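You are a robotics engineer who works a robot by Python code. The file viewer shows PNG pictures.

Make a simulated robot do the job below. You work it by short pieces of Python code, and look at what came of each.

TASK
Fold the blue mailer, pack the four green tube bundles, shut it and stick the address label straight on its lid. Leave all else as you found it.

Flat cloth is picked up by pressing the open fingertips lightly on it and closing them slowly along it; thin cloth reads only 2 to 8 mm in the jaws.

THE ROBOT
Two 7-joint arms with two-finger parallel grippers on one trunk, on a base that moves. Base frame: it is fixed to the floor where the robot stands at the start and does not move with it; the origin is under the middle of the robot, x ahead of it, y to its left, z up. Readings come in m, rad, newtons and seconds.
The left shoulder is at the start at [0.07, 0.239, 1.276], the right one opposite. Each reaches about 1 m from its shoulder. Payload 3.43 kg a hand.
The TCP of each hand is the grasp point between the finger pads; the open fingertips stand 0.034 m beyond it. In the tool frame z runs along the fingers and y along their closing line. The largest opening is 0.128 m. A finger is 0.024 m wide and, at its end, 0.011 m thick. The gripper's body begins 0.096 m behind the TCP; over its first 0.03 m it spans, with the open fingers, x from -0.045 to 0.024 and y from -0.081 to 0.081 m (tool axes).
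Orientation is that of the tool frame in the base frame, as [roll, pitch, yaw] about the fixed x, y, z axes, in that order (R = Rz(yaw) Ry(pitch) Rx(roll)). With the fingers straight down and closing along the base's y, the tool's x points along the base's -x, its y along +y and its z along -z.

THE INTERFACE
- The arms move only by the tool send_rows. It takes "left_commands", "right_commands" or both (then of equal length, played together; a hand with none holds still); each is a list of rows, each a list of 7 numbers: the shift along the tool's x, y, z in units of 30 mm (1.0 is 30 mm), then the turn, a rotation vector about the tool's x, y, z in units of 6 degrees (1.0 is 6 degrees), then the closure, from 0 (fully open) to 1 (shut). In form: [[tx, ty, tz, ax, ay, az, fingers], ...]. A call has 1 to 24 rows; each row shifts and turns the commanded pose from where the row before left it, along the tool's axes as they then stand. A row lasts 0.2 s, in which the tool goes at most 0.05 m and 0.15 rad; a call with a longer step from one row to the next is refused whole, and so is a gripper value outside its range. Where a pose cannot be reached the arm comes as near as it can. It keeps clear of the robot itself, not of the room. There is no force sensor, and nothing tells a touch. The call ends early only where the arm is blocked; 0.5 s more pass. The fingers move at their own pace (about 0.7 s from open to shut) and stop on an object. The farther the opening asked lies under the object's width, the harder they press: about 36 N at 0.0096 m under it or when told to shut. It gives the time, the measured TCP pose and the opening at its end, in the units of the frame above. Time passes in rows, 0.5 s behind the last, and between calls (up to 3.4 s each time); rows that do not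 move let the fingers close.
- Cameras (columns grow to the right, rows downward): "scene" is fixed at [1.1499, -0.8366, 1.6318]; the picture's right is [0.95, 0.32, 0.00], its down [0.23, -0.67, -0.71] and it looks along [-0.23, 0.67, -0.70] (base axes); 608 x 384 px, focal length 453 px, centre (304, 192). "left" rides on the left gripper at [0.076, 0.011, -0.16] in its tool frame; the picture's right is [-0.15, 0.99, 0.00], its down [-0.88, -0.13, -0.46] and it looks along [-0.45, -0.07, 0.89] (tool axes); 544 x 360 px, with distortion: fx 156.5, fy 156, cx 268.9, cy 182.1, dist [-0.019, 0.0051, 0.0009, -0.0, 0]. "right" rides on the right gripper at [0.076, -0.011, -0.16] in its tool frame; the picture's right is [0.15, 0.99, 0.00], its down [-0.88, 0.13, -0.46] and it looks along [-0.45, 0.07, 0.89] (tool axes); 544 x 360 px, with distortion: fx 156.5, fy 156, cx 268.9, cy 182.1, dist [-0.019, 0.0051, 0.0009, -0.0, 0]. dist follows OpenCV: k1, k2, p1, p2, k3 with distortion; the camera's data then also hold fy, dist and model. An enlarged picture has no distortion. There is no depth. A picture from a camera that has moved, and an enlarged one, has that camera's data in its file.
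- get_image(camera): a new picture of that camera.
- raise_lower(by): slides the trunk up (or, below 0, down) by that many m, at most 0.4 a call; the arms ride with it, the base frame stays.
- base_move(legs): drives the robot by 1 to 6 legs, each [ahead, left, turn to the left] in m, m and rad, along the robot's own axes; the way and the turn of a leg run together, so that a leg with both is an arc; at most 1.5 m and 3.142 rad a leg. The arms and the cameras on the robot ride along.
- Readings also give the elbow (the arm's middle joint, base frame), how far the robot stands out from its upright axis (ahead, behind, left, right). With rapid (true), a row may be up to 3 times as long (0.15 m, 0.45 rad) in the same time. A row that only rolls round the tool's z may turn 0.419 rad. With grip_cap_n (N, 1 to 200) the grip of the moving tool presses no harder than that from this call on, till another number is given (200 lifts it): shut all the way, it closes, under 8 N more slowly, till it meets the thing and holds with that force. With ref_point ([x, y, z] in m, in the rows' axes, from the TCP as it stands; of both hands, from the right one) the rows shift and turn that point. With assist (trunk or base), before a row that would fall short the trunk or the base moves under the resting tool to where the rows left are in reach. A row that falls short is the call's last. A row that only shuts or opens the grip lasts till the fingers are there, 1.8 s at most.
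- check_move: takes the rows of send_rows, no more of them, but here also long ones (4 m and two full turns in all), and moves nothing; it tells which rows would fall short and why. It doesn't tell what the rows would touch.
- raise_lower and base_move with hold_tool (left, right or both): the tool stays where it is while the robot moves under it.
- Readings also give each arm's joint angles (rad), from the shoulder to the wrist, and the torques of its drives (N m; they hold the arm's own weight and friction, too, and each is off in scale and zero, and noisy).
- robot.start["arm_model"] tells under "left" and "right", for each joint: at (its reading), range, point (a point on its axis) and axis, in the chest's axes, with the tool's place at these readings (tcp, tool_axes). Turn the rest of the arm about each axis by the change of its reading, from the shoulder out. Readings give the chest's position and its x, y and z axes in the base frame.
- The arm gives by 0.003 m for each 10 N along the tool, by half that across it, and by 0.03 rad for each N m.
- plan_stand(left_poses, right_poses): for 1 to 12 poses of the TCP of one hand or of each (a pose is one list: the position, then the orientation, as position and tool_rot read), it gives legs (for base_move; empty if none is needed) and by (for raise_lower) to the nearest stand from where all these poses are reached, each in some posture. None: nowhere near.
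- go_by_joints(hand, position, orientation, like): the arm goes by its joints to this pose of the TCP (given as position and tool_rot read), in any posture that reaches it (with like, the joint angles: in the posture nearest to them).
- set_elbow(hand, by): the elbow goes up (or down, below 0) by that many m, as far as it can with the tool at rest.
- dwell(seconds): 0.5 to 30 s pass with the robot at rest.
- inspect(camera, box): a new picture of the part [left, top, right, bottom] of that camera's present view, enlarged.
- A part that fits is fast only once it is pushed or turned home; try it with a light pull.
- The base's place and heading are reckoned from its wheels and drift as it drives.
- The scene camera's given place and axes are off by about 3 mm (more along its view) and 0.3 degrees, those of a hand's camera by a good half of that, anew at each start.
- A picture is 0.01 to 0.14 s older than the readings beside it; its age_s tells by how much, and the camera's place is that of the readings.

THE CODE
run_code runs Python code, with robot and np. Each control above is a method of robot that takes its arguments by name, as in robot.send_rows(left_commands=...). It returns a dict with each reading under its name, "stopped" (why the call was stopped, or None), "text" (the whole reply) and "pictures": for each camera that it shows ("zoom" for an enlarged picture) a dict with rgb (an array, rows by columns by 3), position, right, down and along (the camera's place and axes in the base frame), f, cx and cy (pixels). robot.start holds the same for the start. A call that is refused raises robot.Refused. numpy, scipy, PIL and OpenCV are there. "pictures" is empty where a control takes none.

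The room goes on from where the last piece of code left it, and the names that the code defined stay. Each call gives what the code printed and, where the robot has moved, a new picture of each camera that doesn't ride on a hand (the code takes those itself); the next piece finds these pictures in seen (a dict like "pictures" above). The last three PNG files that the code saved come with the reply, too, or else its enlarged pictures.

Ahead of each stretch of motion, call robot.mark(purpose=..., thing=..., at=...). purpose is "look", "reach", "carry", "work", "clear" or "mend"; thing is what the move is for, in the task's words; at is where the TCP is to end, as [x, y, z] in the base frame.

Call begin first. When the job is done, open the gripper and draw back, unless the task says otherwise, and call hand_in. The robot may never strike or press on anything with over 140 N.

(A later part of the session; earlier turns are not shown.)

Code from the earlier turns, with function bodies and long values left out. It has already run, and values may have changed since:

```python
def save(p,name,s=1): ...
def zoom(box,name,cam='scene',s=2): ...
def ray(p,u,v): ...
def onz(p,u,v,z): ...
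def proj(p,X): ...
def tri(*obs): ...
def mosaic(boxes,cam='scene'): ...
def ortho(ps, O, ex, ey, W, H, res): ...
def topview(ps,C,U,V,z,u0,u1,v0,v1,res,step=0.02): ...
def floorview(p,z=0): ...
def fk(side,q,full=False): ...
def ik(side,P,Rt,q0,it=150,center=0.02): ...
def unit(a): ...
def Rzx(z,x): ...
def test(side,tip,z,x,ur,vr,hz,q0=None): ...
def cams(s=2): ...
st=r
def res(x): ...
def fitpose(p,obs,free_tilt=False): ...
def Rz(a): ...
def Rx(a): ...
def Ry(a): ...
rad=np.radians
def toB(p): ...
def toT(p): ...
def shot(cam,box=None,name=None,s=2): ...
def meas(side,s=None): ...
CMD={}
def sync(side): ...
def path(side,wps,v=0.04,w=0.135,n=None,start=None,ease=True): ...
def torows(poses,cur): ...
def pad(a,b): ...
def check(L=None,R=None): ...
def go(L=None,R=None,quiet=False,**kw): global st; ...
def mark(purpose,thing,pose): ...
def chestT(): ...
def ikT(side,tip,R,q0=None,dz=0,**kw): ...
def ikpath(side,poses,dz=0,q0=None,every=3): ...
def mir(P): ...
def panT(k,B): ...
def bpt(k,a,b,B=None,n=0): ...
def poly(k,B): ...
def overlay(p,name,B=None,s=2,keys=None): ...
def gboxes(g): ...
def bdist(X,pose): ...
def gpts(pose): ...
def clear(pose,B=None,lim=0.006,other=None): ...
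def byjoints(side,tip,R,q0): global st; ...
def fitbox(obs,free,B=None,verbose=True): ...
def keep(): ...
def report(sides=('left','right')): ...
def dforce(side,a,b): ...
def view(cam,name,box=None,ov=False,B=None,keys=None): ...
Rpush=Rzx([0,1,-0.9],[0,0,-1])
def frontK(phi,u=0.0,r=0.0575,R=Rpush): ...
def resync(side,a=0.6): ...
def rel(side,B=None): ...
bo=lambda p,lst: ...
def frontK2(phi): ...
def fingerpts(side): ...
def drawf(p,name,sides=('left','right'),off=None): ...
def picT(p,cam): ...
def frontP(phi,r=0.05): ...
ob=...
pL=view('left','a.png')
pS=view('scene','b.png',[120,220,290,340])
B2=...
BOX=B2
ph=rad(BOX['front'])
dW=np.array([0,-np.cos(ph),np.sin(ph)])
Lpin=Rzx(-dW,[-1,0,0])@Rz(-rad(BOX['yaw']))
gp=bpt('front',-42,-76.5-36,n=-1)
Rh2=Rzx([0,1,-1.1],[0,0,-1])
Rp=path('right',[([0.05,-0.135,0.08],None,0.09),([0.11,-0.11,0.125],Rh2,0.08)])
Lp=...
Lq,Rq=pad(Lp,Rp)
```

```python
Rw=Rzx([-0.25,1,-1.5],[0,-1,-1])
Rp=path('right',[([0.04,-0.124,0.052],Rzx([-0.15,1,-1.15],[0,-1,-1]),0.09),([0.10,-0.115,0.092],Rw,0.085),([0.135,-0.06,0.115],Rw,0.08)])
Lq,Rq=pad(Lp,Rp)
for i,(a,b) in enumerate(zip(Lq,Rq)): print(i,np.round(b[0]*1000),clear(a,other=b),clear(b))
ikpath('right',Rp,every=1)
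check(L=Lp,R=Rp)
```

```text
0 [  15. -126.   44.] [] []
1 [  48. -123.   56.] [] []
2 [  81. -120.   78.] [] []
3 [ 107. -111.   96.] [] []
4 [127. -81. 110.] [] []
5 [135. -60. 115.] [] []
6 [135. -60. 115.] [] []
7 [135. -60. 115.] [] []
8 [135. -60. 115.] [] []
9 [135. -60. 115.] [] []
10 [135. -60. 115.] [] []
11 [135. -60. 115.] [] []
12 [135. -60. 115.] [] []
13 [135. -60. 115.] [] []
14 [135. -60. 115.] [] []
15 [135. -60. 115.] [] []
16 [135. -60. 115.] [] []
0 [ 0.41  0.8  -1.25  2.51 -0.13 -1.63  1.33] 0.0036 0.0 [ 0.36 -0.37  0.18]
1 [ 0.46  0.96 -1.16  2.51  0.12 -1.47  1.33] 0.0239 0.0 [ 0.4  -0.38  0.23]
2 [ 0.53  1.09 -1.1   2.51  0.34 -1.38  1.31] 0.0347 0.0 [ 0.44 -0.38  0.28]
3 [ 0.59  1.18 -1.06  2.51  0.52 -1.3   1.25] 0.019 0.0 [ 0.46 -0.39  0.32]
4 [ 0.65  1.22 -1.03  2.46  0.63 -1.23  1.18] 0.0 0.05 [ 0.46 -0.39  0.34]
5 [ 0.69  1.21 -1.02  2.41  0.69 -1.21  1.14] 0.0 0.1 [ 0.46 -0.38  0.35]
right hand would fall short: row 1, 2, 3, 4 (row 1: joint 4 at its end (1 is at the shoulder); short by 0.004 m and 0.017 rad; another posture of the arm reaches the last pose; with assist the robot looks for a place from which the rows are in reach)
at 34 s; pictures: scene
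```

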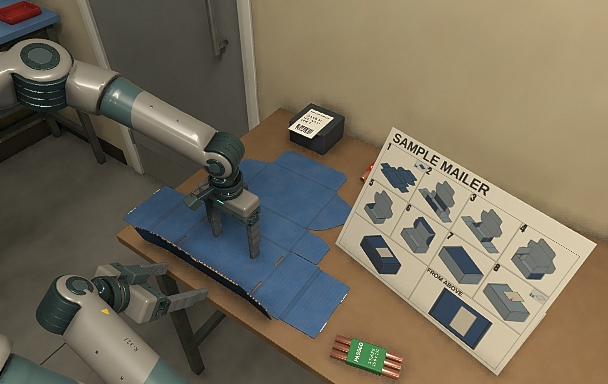

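```python
ptv=lambda el,yaw=0: Rzx([-np.sin(rad(yaw))*np.cos(rad(el)),np.cos(rad(yaw))*np.cos(rad(el)),-np.sin(rad(el))],[np.sin(rad(yaw))*np.sin(rad(el)),-np.cos(rad(yaw))*np.sin(rad(el)),-np.cos(rad(el))])
Rp=path('right',[([0.0,-0.113,0.045],ptv(60),0.095),([0.025,-0.108,0.093],ptv(76),0.09),([0.125,-0.03,0.11],ptv(68),0.08)])
Lp=path('left',[(CMD['left'][0]+[-0.003,0,0.04],None,0.1),([-0.06,0.0,0.10],Rzx([0,0.05,-1],[-0.5,-0.8,0]),0.07),([-0.065,-0.06,0.105],Rzx([0,0.15,-1],[-0.95,-0.2,0]),0.05),(bpt('front',-60,-76.5-96,n=-1),Lpin,0.04),(bpt('front',-60,-76.5-36,n=-1),Lpin,0.035,0.025)])
Lq,Rq=pad(Lp,Rp)
for i,(a,b) in enumerate(zip(Lq,Rq)): print(i,np.round(b[0]*1000),clear(a,other=b),clear(b))
ikpath('right',Rp,every=1)
check(L=Lp,R=Rp)
```

```text
0 [  -2. -123.   41.] [] []
1 [  -1. -117.   42.] [] []
2 [   0. -113.   45.] [] []
3 [   8. -111.   65.] [] []
4 [  22. -109.   91.] [('hand', 'cam', 28.7)] []
5 [  42. -100.  100.] [('hand', 'body', 27.1)] []
6 [ 70. -78. 106.] [('hand', 'body', 4.0)] []
7 [105. -48. 110.] [('hand', 'body', 8.2)] []
8 [125. -30. 110.] [] []
9 [125. -30. 110.] [] []
10 [125. -30. 110.] [] []
11 [125. -30. 110.] [] []
12 [125. -30. 110.] [] []
13 [125. -30. 110.] [] []
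14 [125. -30. 110.] [] []
15 [125. -30. 110.] [] []
16 [125. -30. 110.] [] []
0 [ 0.42  0.71 -1.25  2.49 -0.13 -1.73  1.31] 0.0 0.02 [ 0.32 -0.36  0.16]
1 [ 0.49  0.69 -1.17  2.48  0.1  -1.78  1.29] 0.0 0.03 [ 0.32 -0.33  0.17]
2 [ 0.56  0.69 -1.12  2.45  0.33 -1.82  1.29] 0.0 0.07 [ 0.32 -0.31  0.18]
3 [ 0.68  0.7  -1.08  2.42  0.6  -1.86  1.32] 0.0 0.09 [ 0.32 -0.28  0.21]
4 [ 0.81  0.74 -1.07  2.38  0.87 -1.86  1.35] 0.0 0.13 [ 0.34 -0.25  0.25]
5 [ 0.88  0.81 -1.11  2.38  0.91 -1.79  1.34] 0.0 0.14 [ 0.36 -0.26  0.28]
6 [ 0.92  0.9  -1.14  2.35  0.91 -1.69  1.29] 0.0 0.16 [ 0.39 -0.27  0.31]
7 [ 0.94  0.98 -1.14  2.29  0.9  -1.57  1.2 ] 0.0 0.22 [ 0.41 -0.29  0.33]
8 [ 0.96  1.02 -1.16  2.24  0.9  -1.51  1.14] 0.0 0.27 [ 0.42 -0.3   0.34]
every row is in reach
at 34 s; pictures: scene
```

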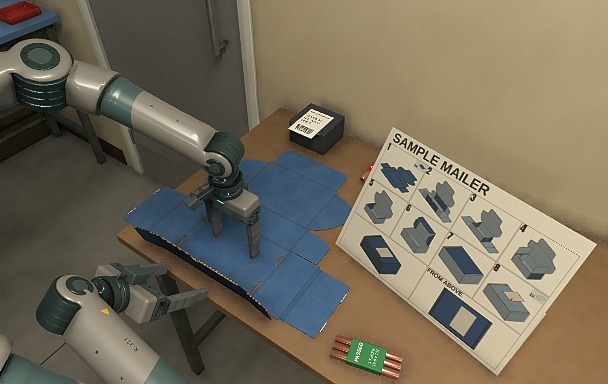

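```python
Rp=path('right',[([0.005,-0.113,0.045],ptv(60),0.095),([0.06,-0.106,0.09],ptv(76),0.09),([0.115,-0.09,0.107],ptv(76),0.085),([0.135,-0.05,0.11],ptv(70),0.08)])
Lp=path('left',[(CMD['left'][0]+[-0.01,0,0.04],None,0.1),([-0.085,0.01,0.10],Rzx([0,0.05,-1],[-0.5,-0.8,0]),0.07),([-0.08,-0.06,0.105],Rzx([0,0.15,-1],[-0.95,-0.2,0]),0.05),(bpt('front',-65,-76.5-96,n=-1),Lpin,0.04),(bpt('front',-65,-76.5-36,n=-1),Lpin,0.035,0.025)])
def scan(Lp=None,Rp=None,B=None,lim=0.006):
    a_,b_=pad(Lp or [CMD['left']],Rp or [CMD['right']]); bad=0
    for i,(a,b) in enumerate(zip(a_,b_)):
        Bi=B[min(i,len(B)-1)] if isinstance(B,list) else B
        x=clear(a,Bi,lim,other=b) if Lp else [c for c in clear(a,Bi,-1,other=b) if c[0]=='hand']; y=clear(b,Bi,lim) if Rp else []
        if x or y: print(i,'L',x,'R',y); bad+=1
    return bad
if scan(Lp,Rp)==0:
    txt=robot.check_move(left_commands=torows(pad(Lp,Rp)[0],CMD['left']),right_commands=torows(pad(Lp,Rp)[1],CMD['right']))['text']; print(txt)
    if 'every row' in txt:
        mark('reach','blue mailer front wall',Lp[-1]); go(L=Lp,R=Rp); pL=view('left','a.png',ov=True)
```

```text
every row is in reach
left tip [-69.7 -79.8  35.2] dev [-1.6  0.7  0.2] rot [-0.03 -0.33  0.  ] w 0.0342 q [ 1.66 -0.08 -2.14  1.82  1.27 -1.06  0.44] el [-0.35 -0.09  0.49]
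right tip [135.2 -51.9 110.3] dev [ 0.2 -1.9  0.3] rot [-0.    0.03 -0.08] w 0.0799 q [ 0.81  1.02 -0.95  2.3   0.93 -1.62  1.1 ] el [ 0.42 -0.32  0.31]
t 38.0 chest z 1.2706 None {"left joints allow a turn about the tool's z of": [3.491, -3.316], "right joints allow a turn about the tool's z of": [2.269, -4.363]}
at 38 s; pictures: scene, a.png
```

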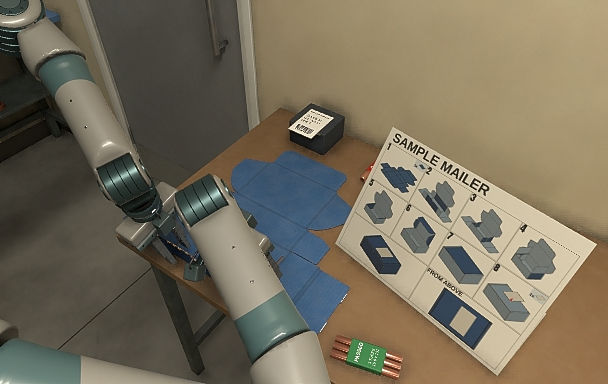

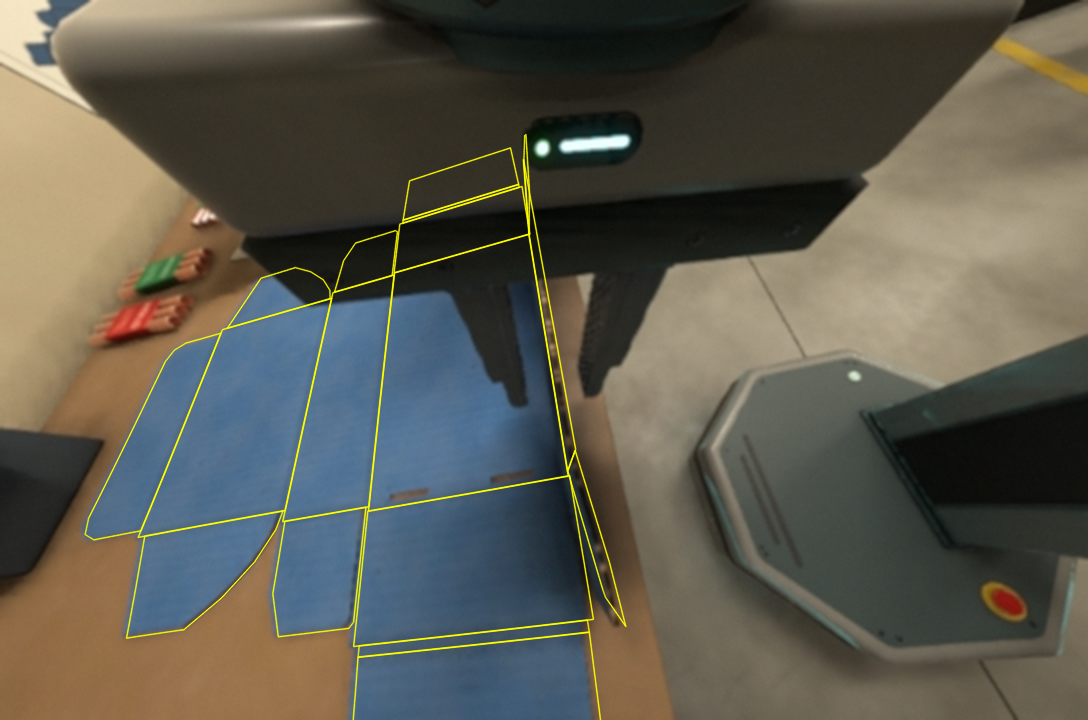

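```python
pB1=view('left','a.png',[410,170,520,280]); pB2=view('right','b.png')
tgtc=np.array([-0.168,-0.045,0]); sh=tgtc-BOX['c']
Lp=[[CMD['left'][0],Lpin,0.0]]
mark('carry','blue mailer',[CMD['left'][0]+sh,Lpin])
go(L=Lp,quiet=True,grip_cap_n=25)
Lp=path('left',[(CMD['left'][0]+sh+[0,0,0.0005],None,0.0,0.025)])
go(L=Lp)
BOX['c']=tgtc.copy()
pL=view('left','c.png',ov=True)
```

```text
left tip [-231.8 -130.1   35.1] dev [ 0.7  0.4 -0.4] rot [-0.09 -0.1  -0.34] w 0.0024 q [ 1.67  0.27 -2.24  2.24  1.   -1.12  0.57] el [-0.5  -0.1   0.48]
right tip [135.6 -51.8 110.2] dev [ 0.6 -1.8  0.2] rot [-0.    0.03 -0.08] w 0.0799 q [ 0.81  1.02 -0.95  2.3   0.93 -1.62  1.1 ] el [ 0.42 -0.32  0.31]
t 42.0 chest z 1.2679 None {"left joints allow a turn about the tool's z of": [3.84, -3.142]}
at 42 s; pictures: scene, a.png, b.png, c.png
```

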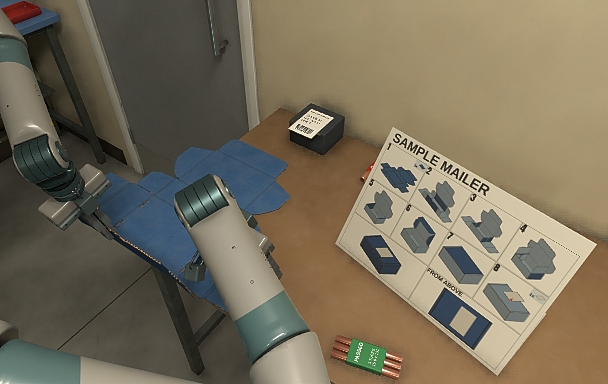

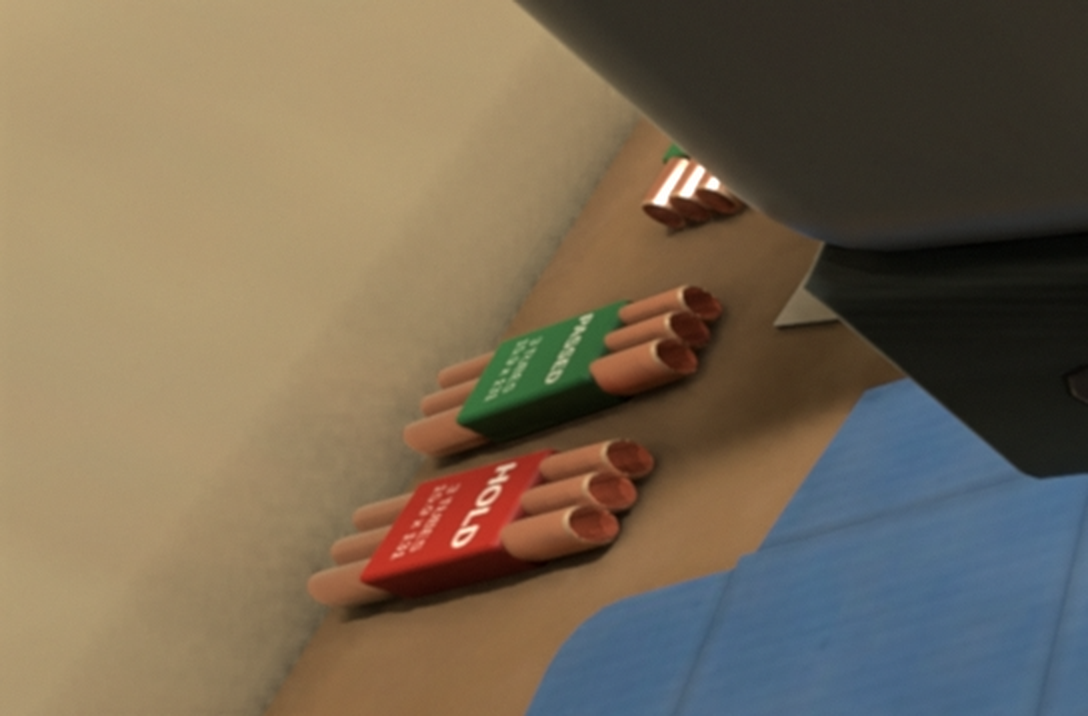

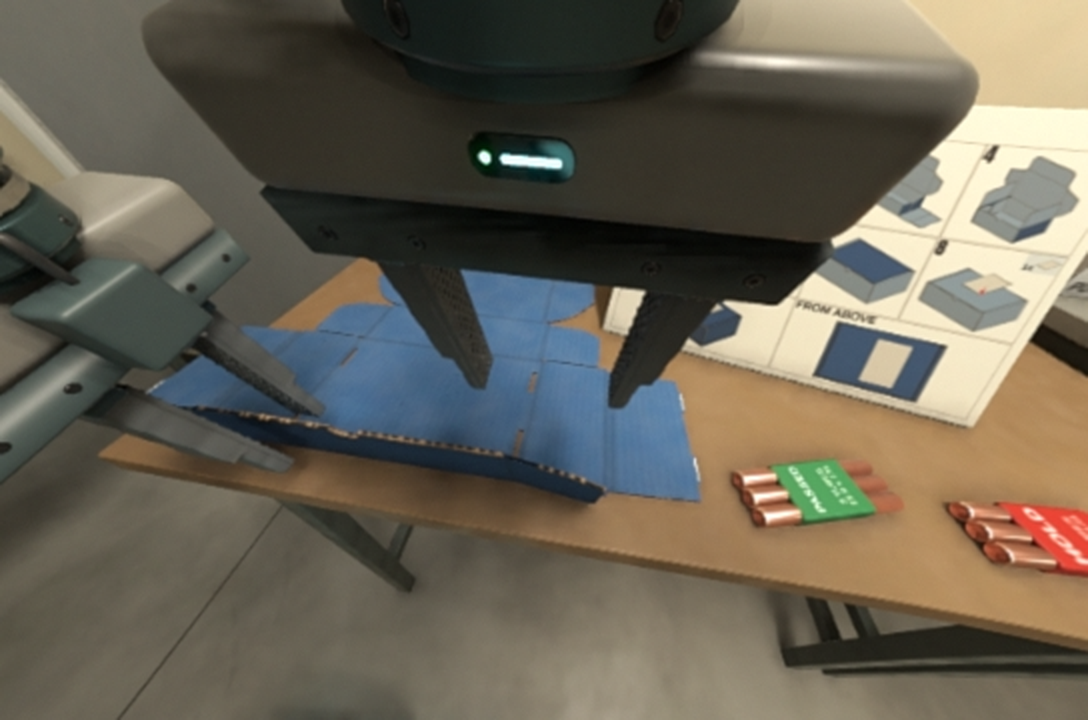

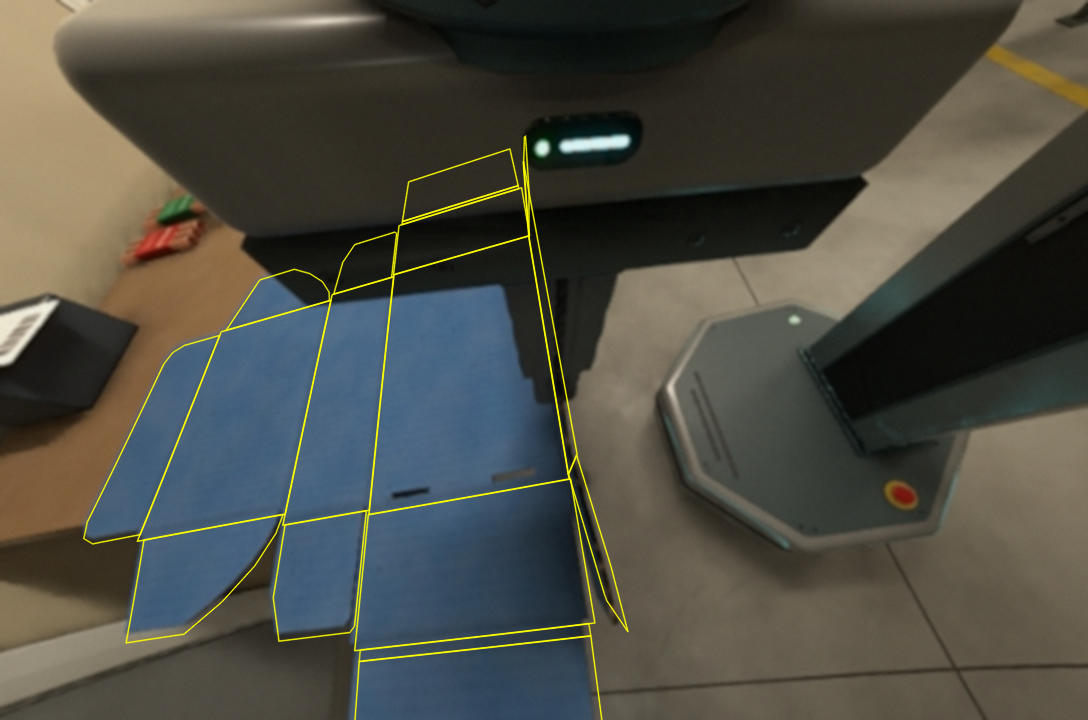

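```python
pS=view('scene','a.png',[80,130,300,270]); pL=view('left','b.png'); pR=view('right','c.png')
```

```text
at 42 s; pictures: a.png, b.png, c.png
```

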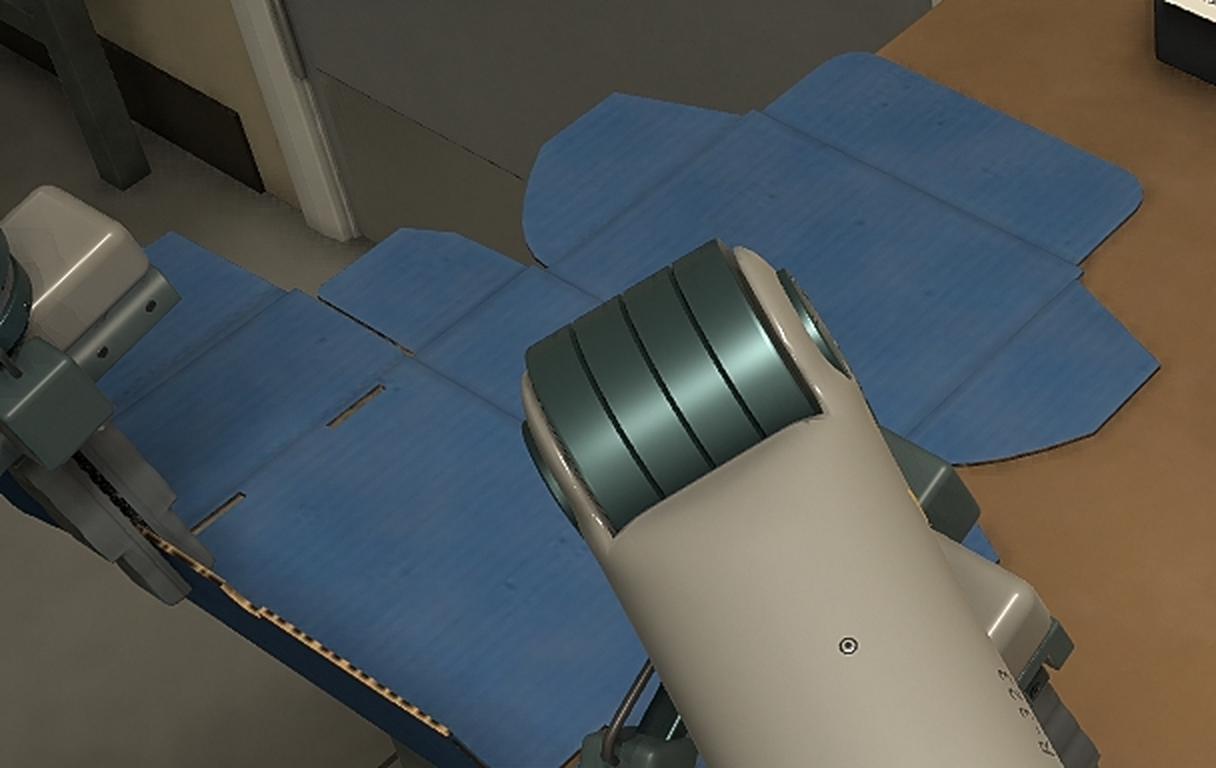

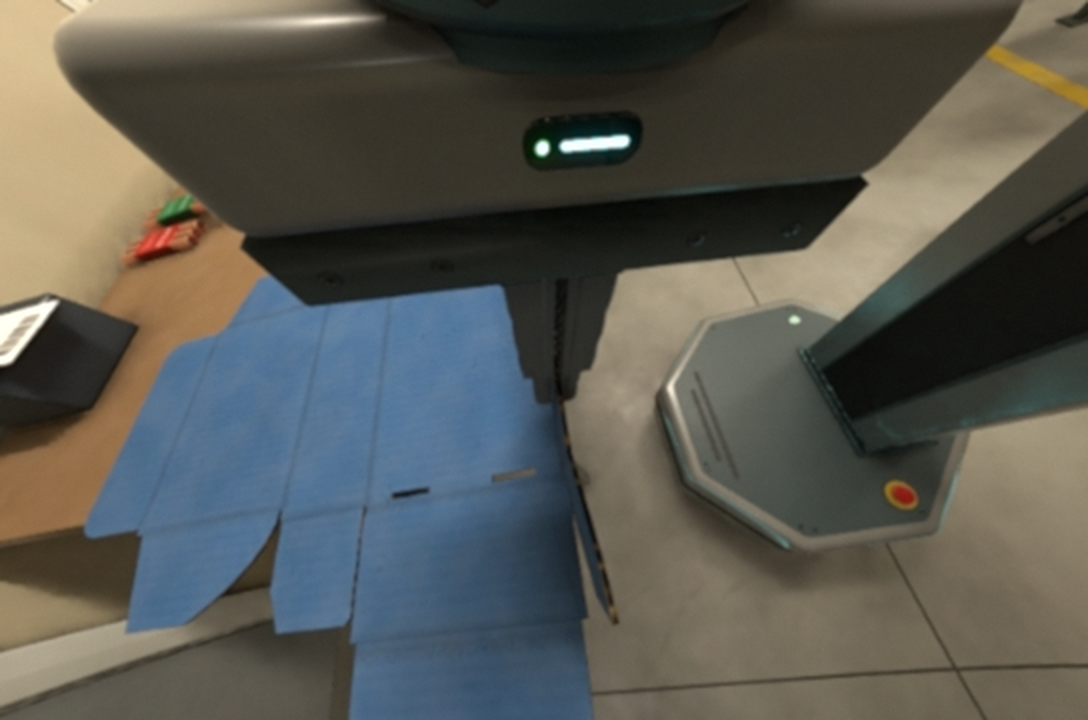

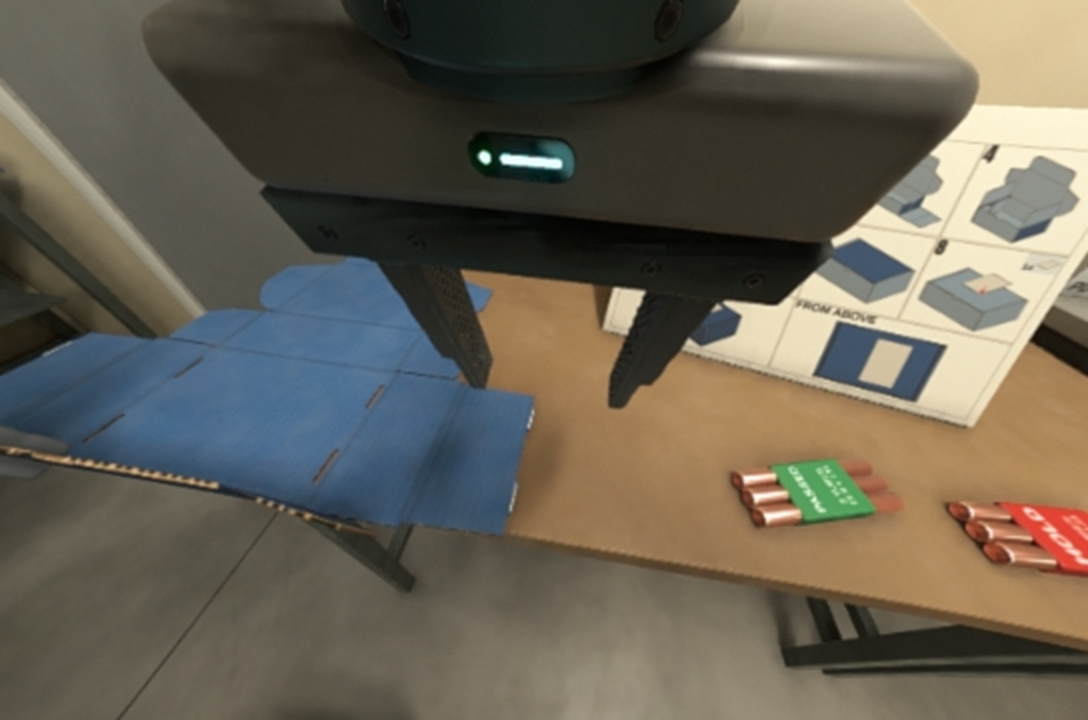

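```python
ob=bo(pS,[((-112,24.5),(329,426)),((-112,55),(383,387)),((-112,-25),(243,495)),((-115,77),(413,354)),((-107,301),(752,111)),((107,301),(1084,274)),((176,270),(1160,367)),((-107,154),(547,267))])
BOX=fitbox(ob,['u','v','yaw'])
BOX=fitbox([(pS,'owL',-196.5,77,296,289),(pS,'iwL',-278.5,70,172,231),(pS,'flL',-176,270,616,93),(pS,'ebL',-187,136,402,229),(pS,'front',115,-154,449,731),(pS,'front',10,-154,262,610)],['owL','topL','flL','ebL','front'])
print(onz(pB1,540/2,365/2,0.015),onz(pB1,465/2,515/2,0.015),onz(pB1,690/2,205/2,0.008))
Lh=Rzx([1,0.05,-0.17],[0,-1,0])
hk=bpt('lid',-96,166,n=-16)
Lp=path('left',[(CMD['left'][0]+0.004*dW,None,0.03),(CMD['left'][0]+0.065*dW+[-0.005,0,0],None,0.035),([-0.33,-0.05,0.15],Rzx([0.6,0.1,-1],[-0.6,-0.7,-0.3]),0.02),([-0.39,0.085,0.08],Rzx([1,0.05,-0.5],[0,-1,0]),0.0),(hk+[-0.115,0.005,0.0],Lh,0.0),(hk+[-0.09,0.003,-0.014],Lh,0.0,0.025),(hk+[0,0,-0.008],Lh,0.0,0.025)])
ikpath('left',Lp,dz=0);ikpath('left',Lp,dz=-0.09)
Rh2=ptv(48)
hold=bpt('base',22,-7)+[0,0,0.012*np.cos(rad(48))]
Rp=path('right',[([-0.02,-0.055,0.115],ptv(60),0.08),(hold+[0.012,-0.01,0.06],ptv(51),0.08),(hold+[0,0,0.012],Rh2,0.08,0.025),(hold+[0,0,-0.004],Rh2,0.08,0.008)])
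Rp=[CMD['right']]*4+Rp
ikpath('right',Rp,dz=-0.09)
scan(Lp,Rp)
```

```text
{'u': -165.7, 'v': -44.8, 'yaw': -0.2} res [0.3 0.9 1.1 1.  1.  1.2 0.8 1.5]
{'owL': -0.7, 'topL': 1.0, 'flL': 0.0, 'ebL': -0.6, 'front': 78.7} res [0.5 0.9 0.5 1.3 1.7 4.4]
[0.2236 0.4431 0.015 ] [0.1443 0.4353 0.015 ] [0.3224 0.4213 0.008 ]
0 [ 1.62  0.3  -2.17  2.23  1.01 -1.18  0.52] 0.0 0.28 [-0.51 -0.1   0.47]
3 [ 1.64  0.47 -1.95  2.35  1.17 -1.27  0.49] 0.0 0.17 [-0.58 -0.12  0.48]
6 [ 1.56  0.77 -1.77  2.27  1.34 -1.13  0.4 ] 0.0 0.24 [-0.69 -0.19  0.45]
9 [ 1.43  0.97 -1.62  2.11  1.57 -0.99  0.28] 0.0 0.41 [-0.74 -0.25  0.43]
12 [ 1.26  1.   -1.47  1.81  1.94 -0.96  0.08] 0.0 0.71 [-0.75 -0.27  0.39]
15 [ 1.04  0.9  -1.25  1.4   2.24 -1.08 -0.06] 0.0 0.62 [-0.73 -0.26  0.33]
18 [ 0.86  0.62 -0.97  0.81  2.34 -1.36 -0.24] 0.0 0.53 [-0.64 -0.23  0.24]
19 [ 0.93  0.39 -0.88  0.24  2.3  -1.61 -0.51] 0.0085 0.2 [-0.55 -0.17  0.24]
20 [ 0.95  0.3  -0.83  0.04  2.3  -1.69 -0.62] 0.0355 0.0 [-0.51 -0.16  0.24]
21 [ 0.87  0.33 -0.79  0.24  2.28 -1.59 -0.54] 0.0309 0.2 [-0.53 -0.18  0.22]
22 [ 0.94  0.24 -0.78  0.04  2.24 -1.64 -0.63] 0.0251 0.0 [-0.49 -0.16  0.23]
23 [ 0.87  0.27 -0.74  0.24  2.22 -1.55 -0.54] 0.0167 0.2 [-0.5  -0.18  0.21]
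24 [ 0.94  0.18 -0.7   0.04  2.16 -1.59 -0.62] 0.011 0.0 [-0.46 -0.16  0.23]
25 [ 0.85  0.22 -0.64  0.27  2.12 -1.51 -0.5 ] 0.0065 0.24 [-0.48 -0.18  0.21]
0 [ 1.82  0.33 -2.09  2.32  1.23 -1.18  0.48] 0.0 0.2 [-0.52 -0.11  0.46]
3 [ 1.86  0.49 -1.88  2.38  1.43 -1.25  0.45] 0.0 0.14 [-0.58 -0.13  0.48]
6 [ 1.76  0.78 -1.74  2.29  1.58 -1.18  0.37] 0.0 0.22 [-0.69 -0.19  0.43]
9 [ 1.62  0.98 -1.61  2.13  1.74 -1.08  0.3 ] 0.0 0.38 [-0.75 -0.25  0.39]
12 [ 1.44  1.03 -1.47  1.85  2.03 -1.05  0.17] 0.0 0.66 [-0.76 -0.27  0.35]
15 [ 1.2   0.96 -1.29  1.5   2.27 -1.12  0.08] 0.0 0.59 [-0.74 -0.26  0.29]
18 [ 0.94  0.75 -1.02  1.07  2.39 -1.28 -0.06] 0.0 0.47 [-0.68 -0.24  0.19]
21 [ 0.84  0.46 -0.75  0.61  2.28 -1.5  -0.29] 0.0 0.51 [-0.58 -0.2   0.13]
24 [ 0.76  0.4  -0.63  0.82  2.13 -1.37 -0.15] 0.0 0.63 [-0.56 -0.22  0.1 ]
25 [ 0.74  0.38 -0.6   0.85  2.09 -1.36 -0.13] 0.0 0.65 [-0.55 -0.22  0.1 ]
0 [ 1.03  1.03 -0.93  2.32  1.15 -1.74  1.12] 0.0 0.19 [ 0.42 -0.29  0.27]
3 [ 1.15  1.06 -1.08  2.32  1.17 -1.66  1.16] 0.0 0.19 [ 0.43 -0.29  0.29]
6 [ 1.29  0.85 -1.29  2.42  1.04 -1.72  1.47] 0.0 0.09 [ 0.37 -0.21  0.3 ]
9 [ 1.42  0.53 -1.56  2.43  0.87 -1.8   1.82] 0.0 0.08 [ 0.26 -0.13  0.32]
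12 [ 1.39  0.31 -1.81  2.34  0.62 -1.81  2.02] 0.0 0.18 [ 0.17 -0.1   0.29]
15 [ 1.32  0.3  -1.88  2.27  0.48 -1.79  2.01] 0.0 0.22 [ 0.17 -0.11  0.26]
16 [ 1.31  0.3  -1.87  2.27  0.48 -1.79  2.01] 0.0 0.22 [ 0.17 -0.11  0.26]
0 L [('front', 'f+', 5.5)] R []
14 L [] R [('base', 'f+tip', 4.9)]
15 L [] R [('base', 'f+tip', -1.5), ('front', 'f+', 3.5), ('table', np.float64(-0.7))]
16 L [] R [('base', 'f+tip', -2.4), ('front', 'f+', 2.6), ('table', np.float64(-2.0))]
17 L [] R [('base', 'f+tip', -2.4), ('front', 'f+', 2.6), ('table', np.float64(-2.0))]
18 L [] R [('base', 'f+tip', -2.4), ('front', 'f+', 2.6), ('table', np.float64(-2.0))]
19 L [] R [('base', 'f+tip', -2.4), ('front', 'f+', 2.6), ('table', np.float64(-2.0))]
20 L [] R [('base', 'f+tip', -2.4), ('front', 'f+', 2.6), ('table', np.float64(-2.0))]
21 L [] R [('base', 'f+tip', -2.4), ('front', 'f+', 2.6), ('table', np.float64(-2.0))]
22 L [] R [('base', 'f+tip', -2.4), ('front', 'f+', 2.6), ('table', np.float64(-2.0))]
23 L [] R [('base', 'f+tip', -2.4), ('front', 'f+', 2.6), ('table', np.float64(-2.0))]
24 L [('ebL', 'f-', 3.0), ('flL', 'f-', 2.9), ('iwL', 'cam', 2.7)] R [('base', 'f+tip', -2.4), ('front', 'f+', 2.6), ('table', np.float64(-2.0))]
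25 L [('ebL', 'f-', 2.0), ('flL', 'f-', -1.1), ('iwL', 'cam', -8.9), ('table', np.float64(4.6))] R [('base', 'f+tip', -2.4), ('front', 'f+', 2.6), ('table', np.float64(-2.0))]
at 42 s; pictures: none, as the robot has not moved
```

```python
BOX.update(topL=0,owL=0,ebL=0,flL=0)
def trunk(by,hold=None):
    global st
    kw={'hold_tool':hold} if hold else {}
    z0=st['chest position'][2]; st=robot.raise_lower(by=by,**kw)
    for s in('left','right'):
        if hold not in(s,'both'): CMD[s]=[CMD[s][0]+[0,0,by],CMD[s][1],CMD[s][2]]
    report()
def ok(Lp=None,Rp=None):
    L,R=pad(Lp,Rp); kw={}
    def thin(a): k=int(np.ceil(len(a)/24)); return a[::-1][::k][::-1]
    if L: kw['left_commands']=torows(thin(L),CMD['left'])
    if R: kw['right_commands']=torows(thin(R),CMD['right'])
    t=robot.check_move(**kw)['text']
    if 'every row' not in t: print(t)
    return 'every row' in t
resync('right',0.5)
Lh=Rzx([1,0.0,-0.15],[0,-1,0]); hk=bpt('lid',-97,182,n=-16)
Rh2=ptv(48); hold=bpt('base',24,12)+[0,0,0.012*np.cos(rad(48))]
DZ=0.115
Lp=path('left',[(CMD['left'][0]+0.004*dW,None,0.03),(CMD['left'][0]+0.065*dW+[-0.005,0,0],None,0.035),([-0.32,-0.05,0.14],Rzx([0.6,0.1,-1],[-0.6,-0.7,-0.3]),0.02),([-0.355,0.09,0.125],Rzx([1,0.03,-0.5],[0,-1,0]),0.0),([-0.352,hk[1],DZ-0.036],Lh,0.0)])
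Rp=[CMD['right']]*5+path('right',[([0.0,-0.04,0.135],ptv(60),0.08),(hold+[0,0,DZ+0.02],Rh2,0.08)],v=0.025)
print(len(Lp),len(Rp),scan(Lp,Rp))
for dz in np.linspace(0,DZ,6): print(clear([Lp[-1][0]-[0,0,dz],*Lp[-1][1:]]),clear([Rp[-1][0]-[0,0,dz],*Rp[-1][1:]]))
print(ok(Lp,Rp))
```

```text
0 L [('front', 'f+', 5.3)] R []
21 18 1
[] []
[] []
[] []
[] []
[] []
[] []
True
at 42 s; pictures: scene
```

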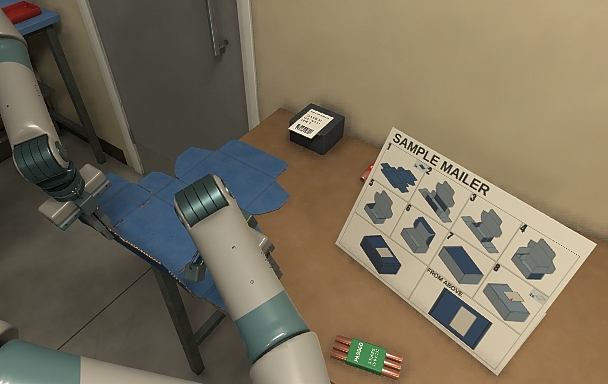

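```python
Lp=[[CMD['left'][0],Lpin,0.03]]+path('left',[(CMD['left'][0]+0.065*dW+[-0.005,0,0],None,0.035),([-0.32,-0.05,0.14],Rzx([0.6,0.1,-1],[-0.6,-0.7,-0.3]),0.02),([-0.355,0.09,0.125],Rzx([1,0.03,-0.5],[0,-1,0]),0.0),([-0.352,hk[1],DZ-0.036],Lh,0.0)],start=[CMD['left'][0],Lpin,0.03])
mark('reach','blue mailer back wall and lid',[hk,Lh])
if scan(Lp,Rp)==0 and go(L=Lp,R=Rp,quiet=True):
    trunk(-DZ)
    pL=view('left','a.png',ov=True); pR=view('right','b.png',ov=True)
```

```text
left tip [-352.9  139.   -38.3] dev [-0.9  1.5 -2.3] rot [-0.17 -0.33 -0.15] w 0.0 q [ 1.04  0.37 -1.18  0.24  2.64 -1.66 -0.46] el [-0.54 -0.16  0.16]
right tip [-141.2  -31.6   26.9] dev [ 0.5  1.3 -1.2] rot [-0.17 -0.02 -0.23] w 0.0799 q [ 1.03  0.33 -1.41  2.29  0.38 -1.99  1.58] el [ 0.18 -0.15  0.14]
t 50.2 chest z 1.1555 None {}
at 50 s; pictures: scene, a.png, b.png
```

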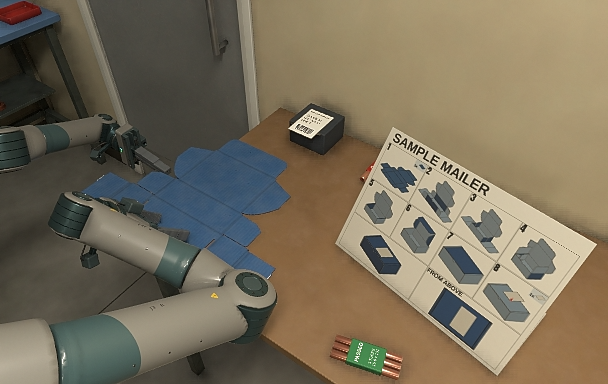

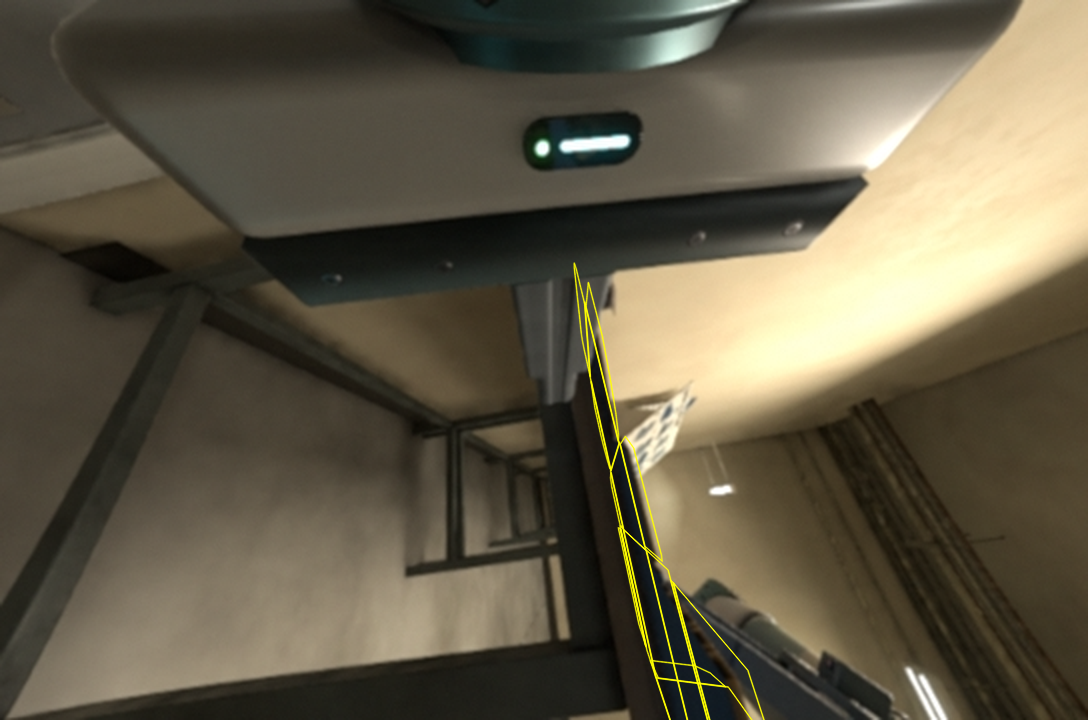

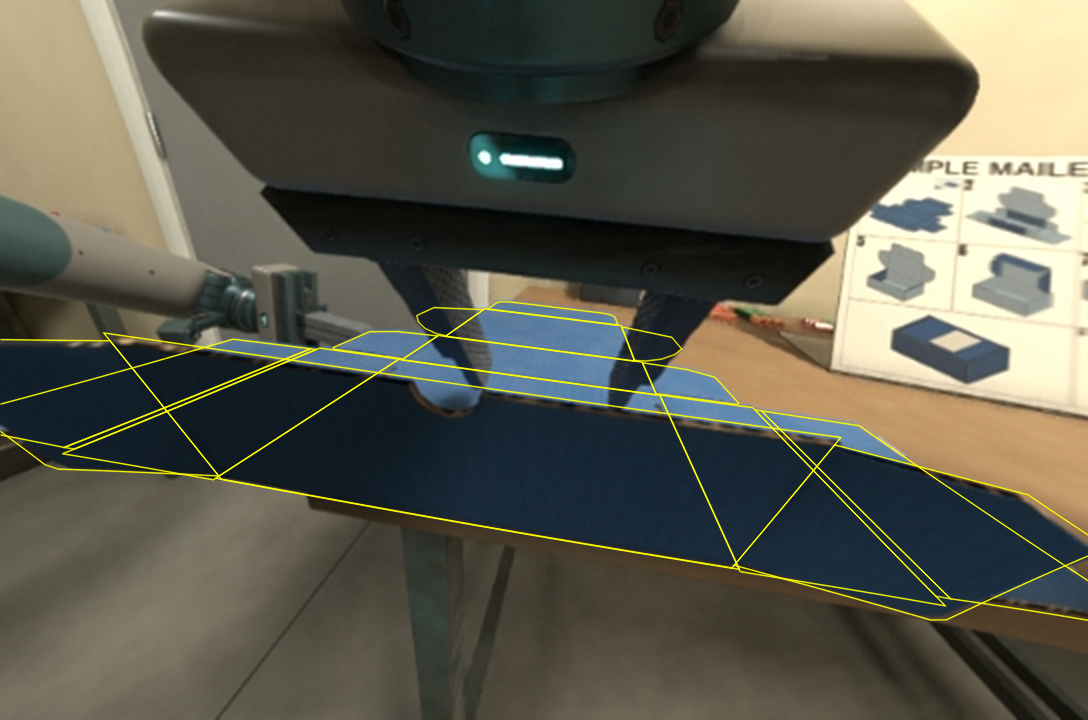

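```python
resync('left',0.5)
def touch(k,a,b,B,R,g=0.0,finger=0,side=-1,gap=0.0):
    """tip position so that the fingertip (finger=+1/-1, or both when 0) touches panel k at (a,b) on its outer (side=-1) or inner (+1) face"""
    Rk,_=panT(k,B); n=Rk[:,2]*side; h=g/2
    ys={0:(-h-.011,h+.011),1:(h,h+.011),-1:(-h,-h-.011)}[finger]; yc=np.mean(ys)
    sup=max(-(R@[x,y-yc,0])@n for x in(-.012,.012) for y in ys)
    return bpt(k,a,b,B)+n*(sup+gap+(0.0028 if side<0 else 0))-R[:,1]*yc
def Lor(tilt,yaw): return Rzx([np.cos(rad(tilt))*np.cos(rad(yaw)),np.cos(rad(tilt))*np.sin(rad(yaw)),-np.sin(rad(tilt))],[np.sin(rad(yaw)),-np.cos(rad(yaw)),0])
keysb=[(0,105,-97,8.5,0),(15,104,-95,8.5,0),(30,100,-88,9,-4),(45,94,-82,10,-9),(60,86,-80,13,-12),(75,76,-80,18,-12),(90,68,-80,24,-11),(105,64,-80,29,-9),(120,62,-80,32,-6),(132,62,-80,34,-4),(141,62,-80,35,-3)]
def backpose(be,r,a,tilt,yaw):
    R=Lor(tilt,yaw); return [touch('back',a,76.5+r,dict(BOX,back=be),R),R,0.0]
BP=[backpose(*k) for k in keysb]
Rp=path('right',[(hold+[0,0,0.002],Rh2,0.08,0.015),(hold+[0,0,-0.0055],Rh2,0.08,0.008)])
for k,b in zip(keysb,BP): print(k[0],np.round(b[0]*1000),clear(b,dict(BOX,back=k[0]),other=Rp[-1]),[c for c in clear(Rp[-1],dict(BOX,back=k[0])) if c[0] not in('base','table')])
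Lp=path('left',[(BP[0][0]+[-0.02,0,-0.02],Lh,0,0.025),(BP[0][0]+[-0.002,0,-0.012],Lh,0,0.015)]+[(*b,0.016) for b in BP])
print(len(Lp),ok(Lp,Rp)); ikpath('left',Lp)
```

```text
0 [-262.  137.  -14.] [('lid', 'f-tip', 1.0), ('flL', 'f-', -7.2)] [('front', 'body', 5.8)]
15 [-260.  137.   11.] [('lid', 'f-tip', 0.8), ('flL', 'f-', -8.5)] [('front', 'body', 5.8)]
30 [-253.  128.   34.] [('lid', 'f-tip', 1.4), ('flL', 'f-', -6.9)] [('front', 'body', 5.8)]
45 [-247.  112.   53.] [('lid', 'f-tip', 2.4), ('flL', 'f-', -1.9)] [('front', 'body', 5.8)]
60 [-245.   91.   65.] [('lid', 'f-tip', 3.3), ('flL', 'f-', 2.6)] [('front', 'body', 5.8)]
75 [-245.   69.   69.] [('back', 'f-tip', 4.8), ('lid', 'f-tip', 3.5), ('flL', 'body', 1.9)] [('front', 'body', 5.8)]
90 [-245.   47.   68.] [('back', 'f-tip', 3.1), ('lid', 'f-tip', 3.1), ('flL', 'body', 2.1)] [('front', 'body', 5.8)]
105 [-245.   31.   66.] [('back', 'f+tip', 3.3)] [('front', 'body', 5.8)]
120 [-245.   16.   62.] [('back', 'f+tip', 3.5)] [('front', 'body', 5.8)]
132 [-246.    4.   58.] [('back', 'f+tip', 4.3)] [('front', 'body', 5.8), ('lid', 'motor', -0.8), ('tuck', 'wrist', -3.9)]
141 [-246.   -5.   52.] [('back', 'f+tip', 3.4)] [('front', 'body', 5.8), ('lid', 'body', -17.5), ('tuck', 'wrist', -49.2), ('flR', 'body', 1.6)]
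19 True
0 [ 1.    0.39 -1.04  0.36  2.51 -1.59 -0.4 ] 0.0 0.33 [-0.55 -0.16  0.14]
3 [ 0.88  0.38 -0.79  0.65  2.28 -1.44 -0.23] 0.0 0.57 [-0.55 -0.18  0.11]
6 [ 0.84  0.39 -0.65  0.84  2.15 -1.41 -0.06] 0.0 0.6 [-0.56 -0.2   0.1 ]
9 [ 0.89  0.38 -0.62  0.88  2.09 -1.54  0.02] 0.0 0.47 [-0.55 -0.18  0.12]
12 [ 0.86  0.46 -0.64  1.16  2.02 -1.51  0.19] 0.0 0.49 [-0.58 -0.2   0.12]
15 [ 0.83  0.59 -0.72  1.53  1.88 -1.37  0.46] 0.0 0.64 [-0.63 -0.23  0.12]
18 [ 0.78  0.69 -0.76  1.76  1.75 -1.24  0.67] 0.0 0.75 [-0.66 -0.25  0.12]
at 50 s; pictures: scene
```

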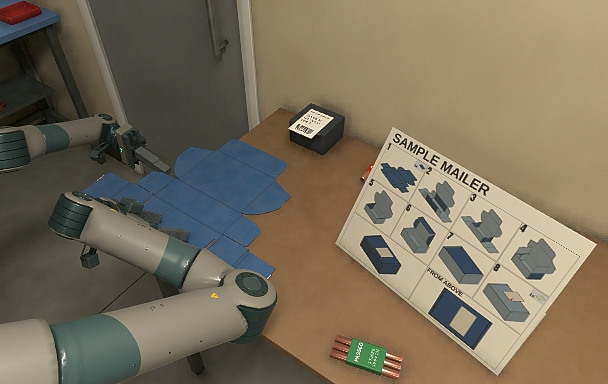

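```python
keysb=[(0,105,-97,8.5,0),(15,104,-95,8.5,-2),(30,100,-88,9,-6),(45,94,-82,10,-11),(60,86,-80,13,-15),(75,76,-80,17,-17),(90,68,-80,23,-16),(105,64,-80,28,-12),(120,62,-80,32,-8),(132,62,-80,34,-4),(141,62,-80,35,-3)]
BP=[backpose(*k) for k in keysb]
Lp=path('left',[(BP[0][0]+[-0.02,0,-0.02],Lh,0,0.025),(BP[0][0]+[-0.002,0,-0.012],Lh,0,0.012)]+[(*b,0.016) for b in BP[:4]])
mark('work','blue mailer back wall',BP[-1])
go(L=Lp,R=Rp)
pS=view('scene','a.png',[60,90,310,270],ov=True,B=dict(BOX,back=45)); pL=view('left','b.png'); pR=view('right','c.png')
```

```text
left tip [-248.2  112.2   50.8] dev [-1.1  0.3 -2.2] rot [ 0.01 -0.25  0.31] w 0.0 q [ 1.    0.45 -0.95  0.86  2.38 -1.47 -0.09] el [-0.58 -0.17  0.15]
right tip [-138.8  -29.9    7.3] dev [2.9 3.  4.7] rot [ 0.86 -0.03 -1.03] w 0.0798 q [ 1.    0.34 -1.45  2.27  0.31 -1.96  1.59] el [ 0.18 -0.16  0.13]
t 53.1 chest z 1.1561 None {"left joints allow a turn about the tool's z of": [2.967, -3.142], "right joints allow a turn about the tool's z of": [2.618, -5.76]}
at 53 s; pictures: scene, a.png, b.png, c.png
```

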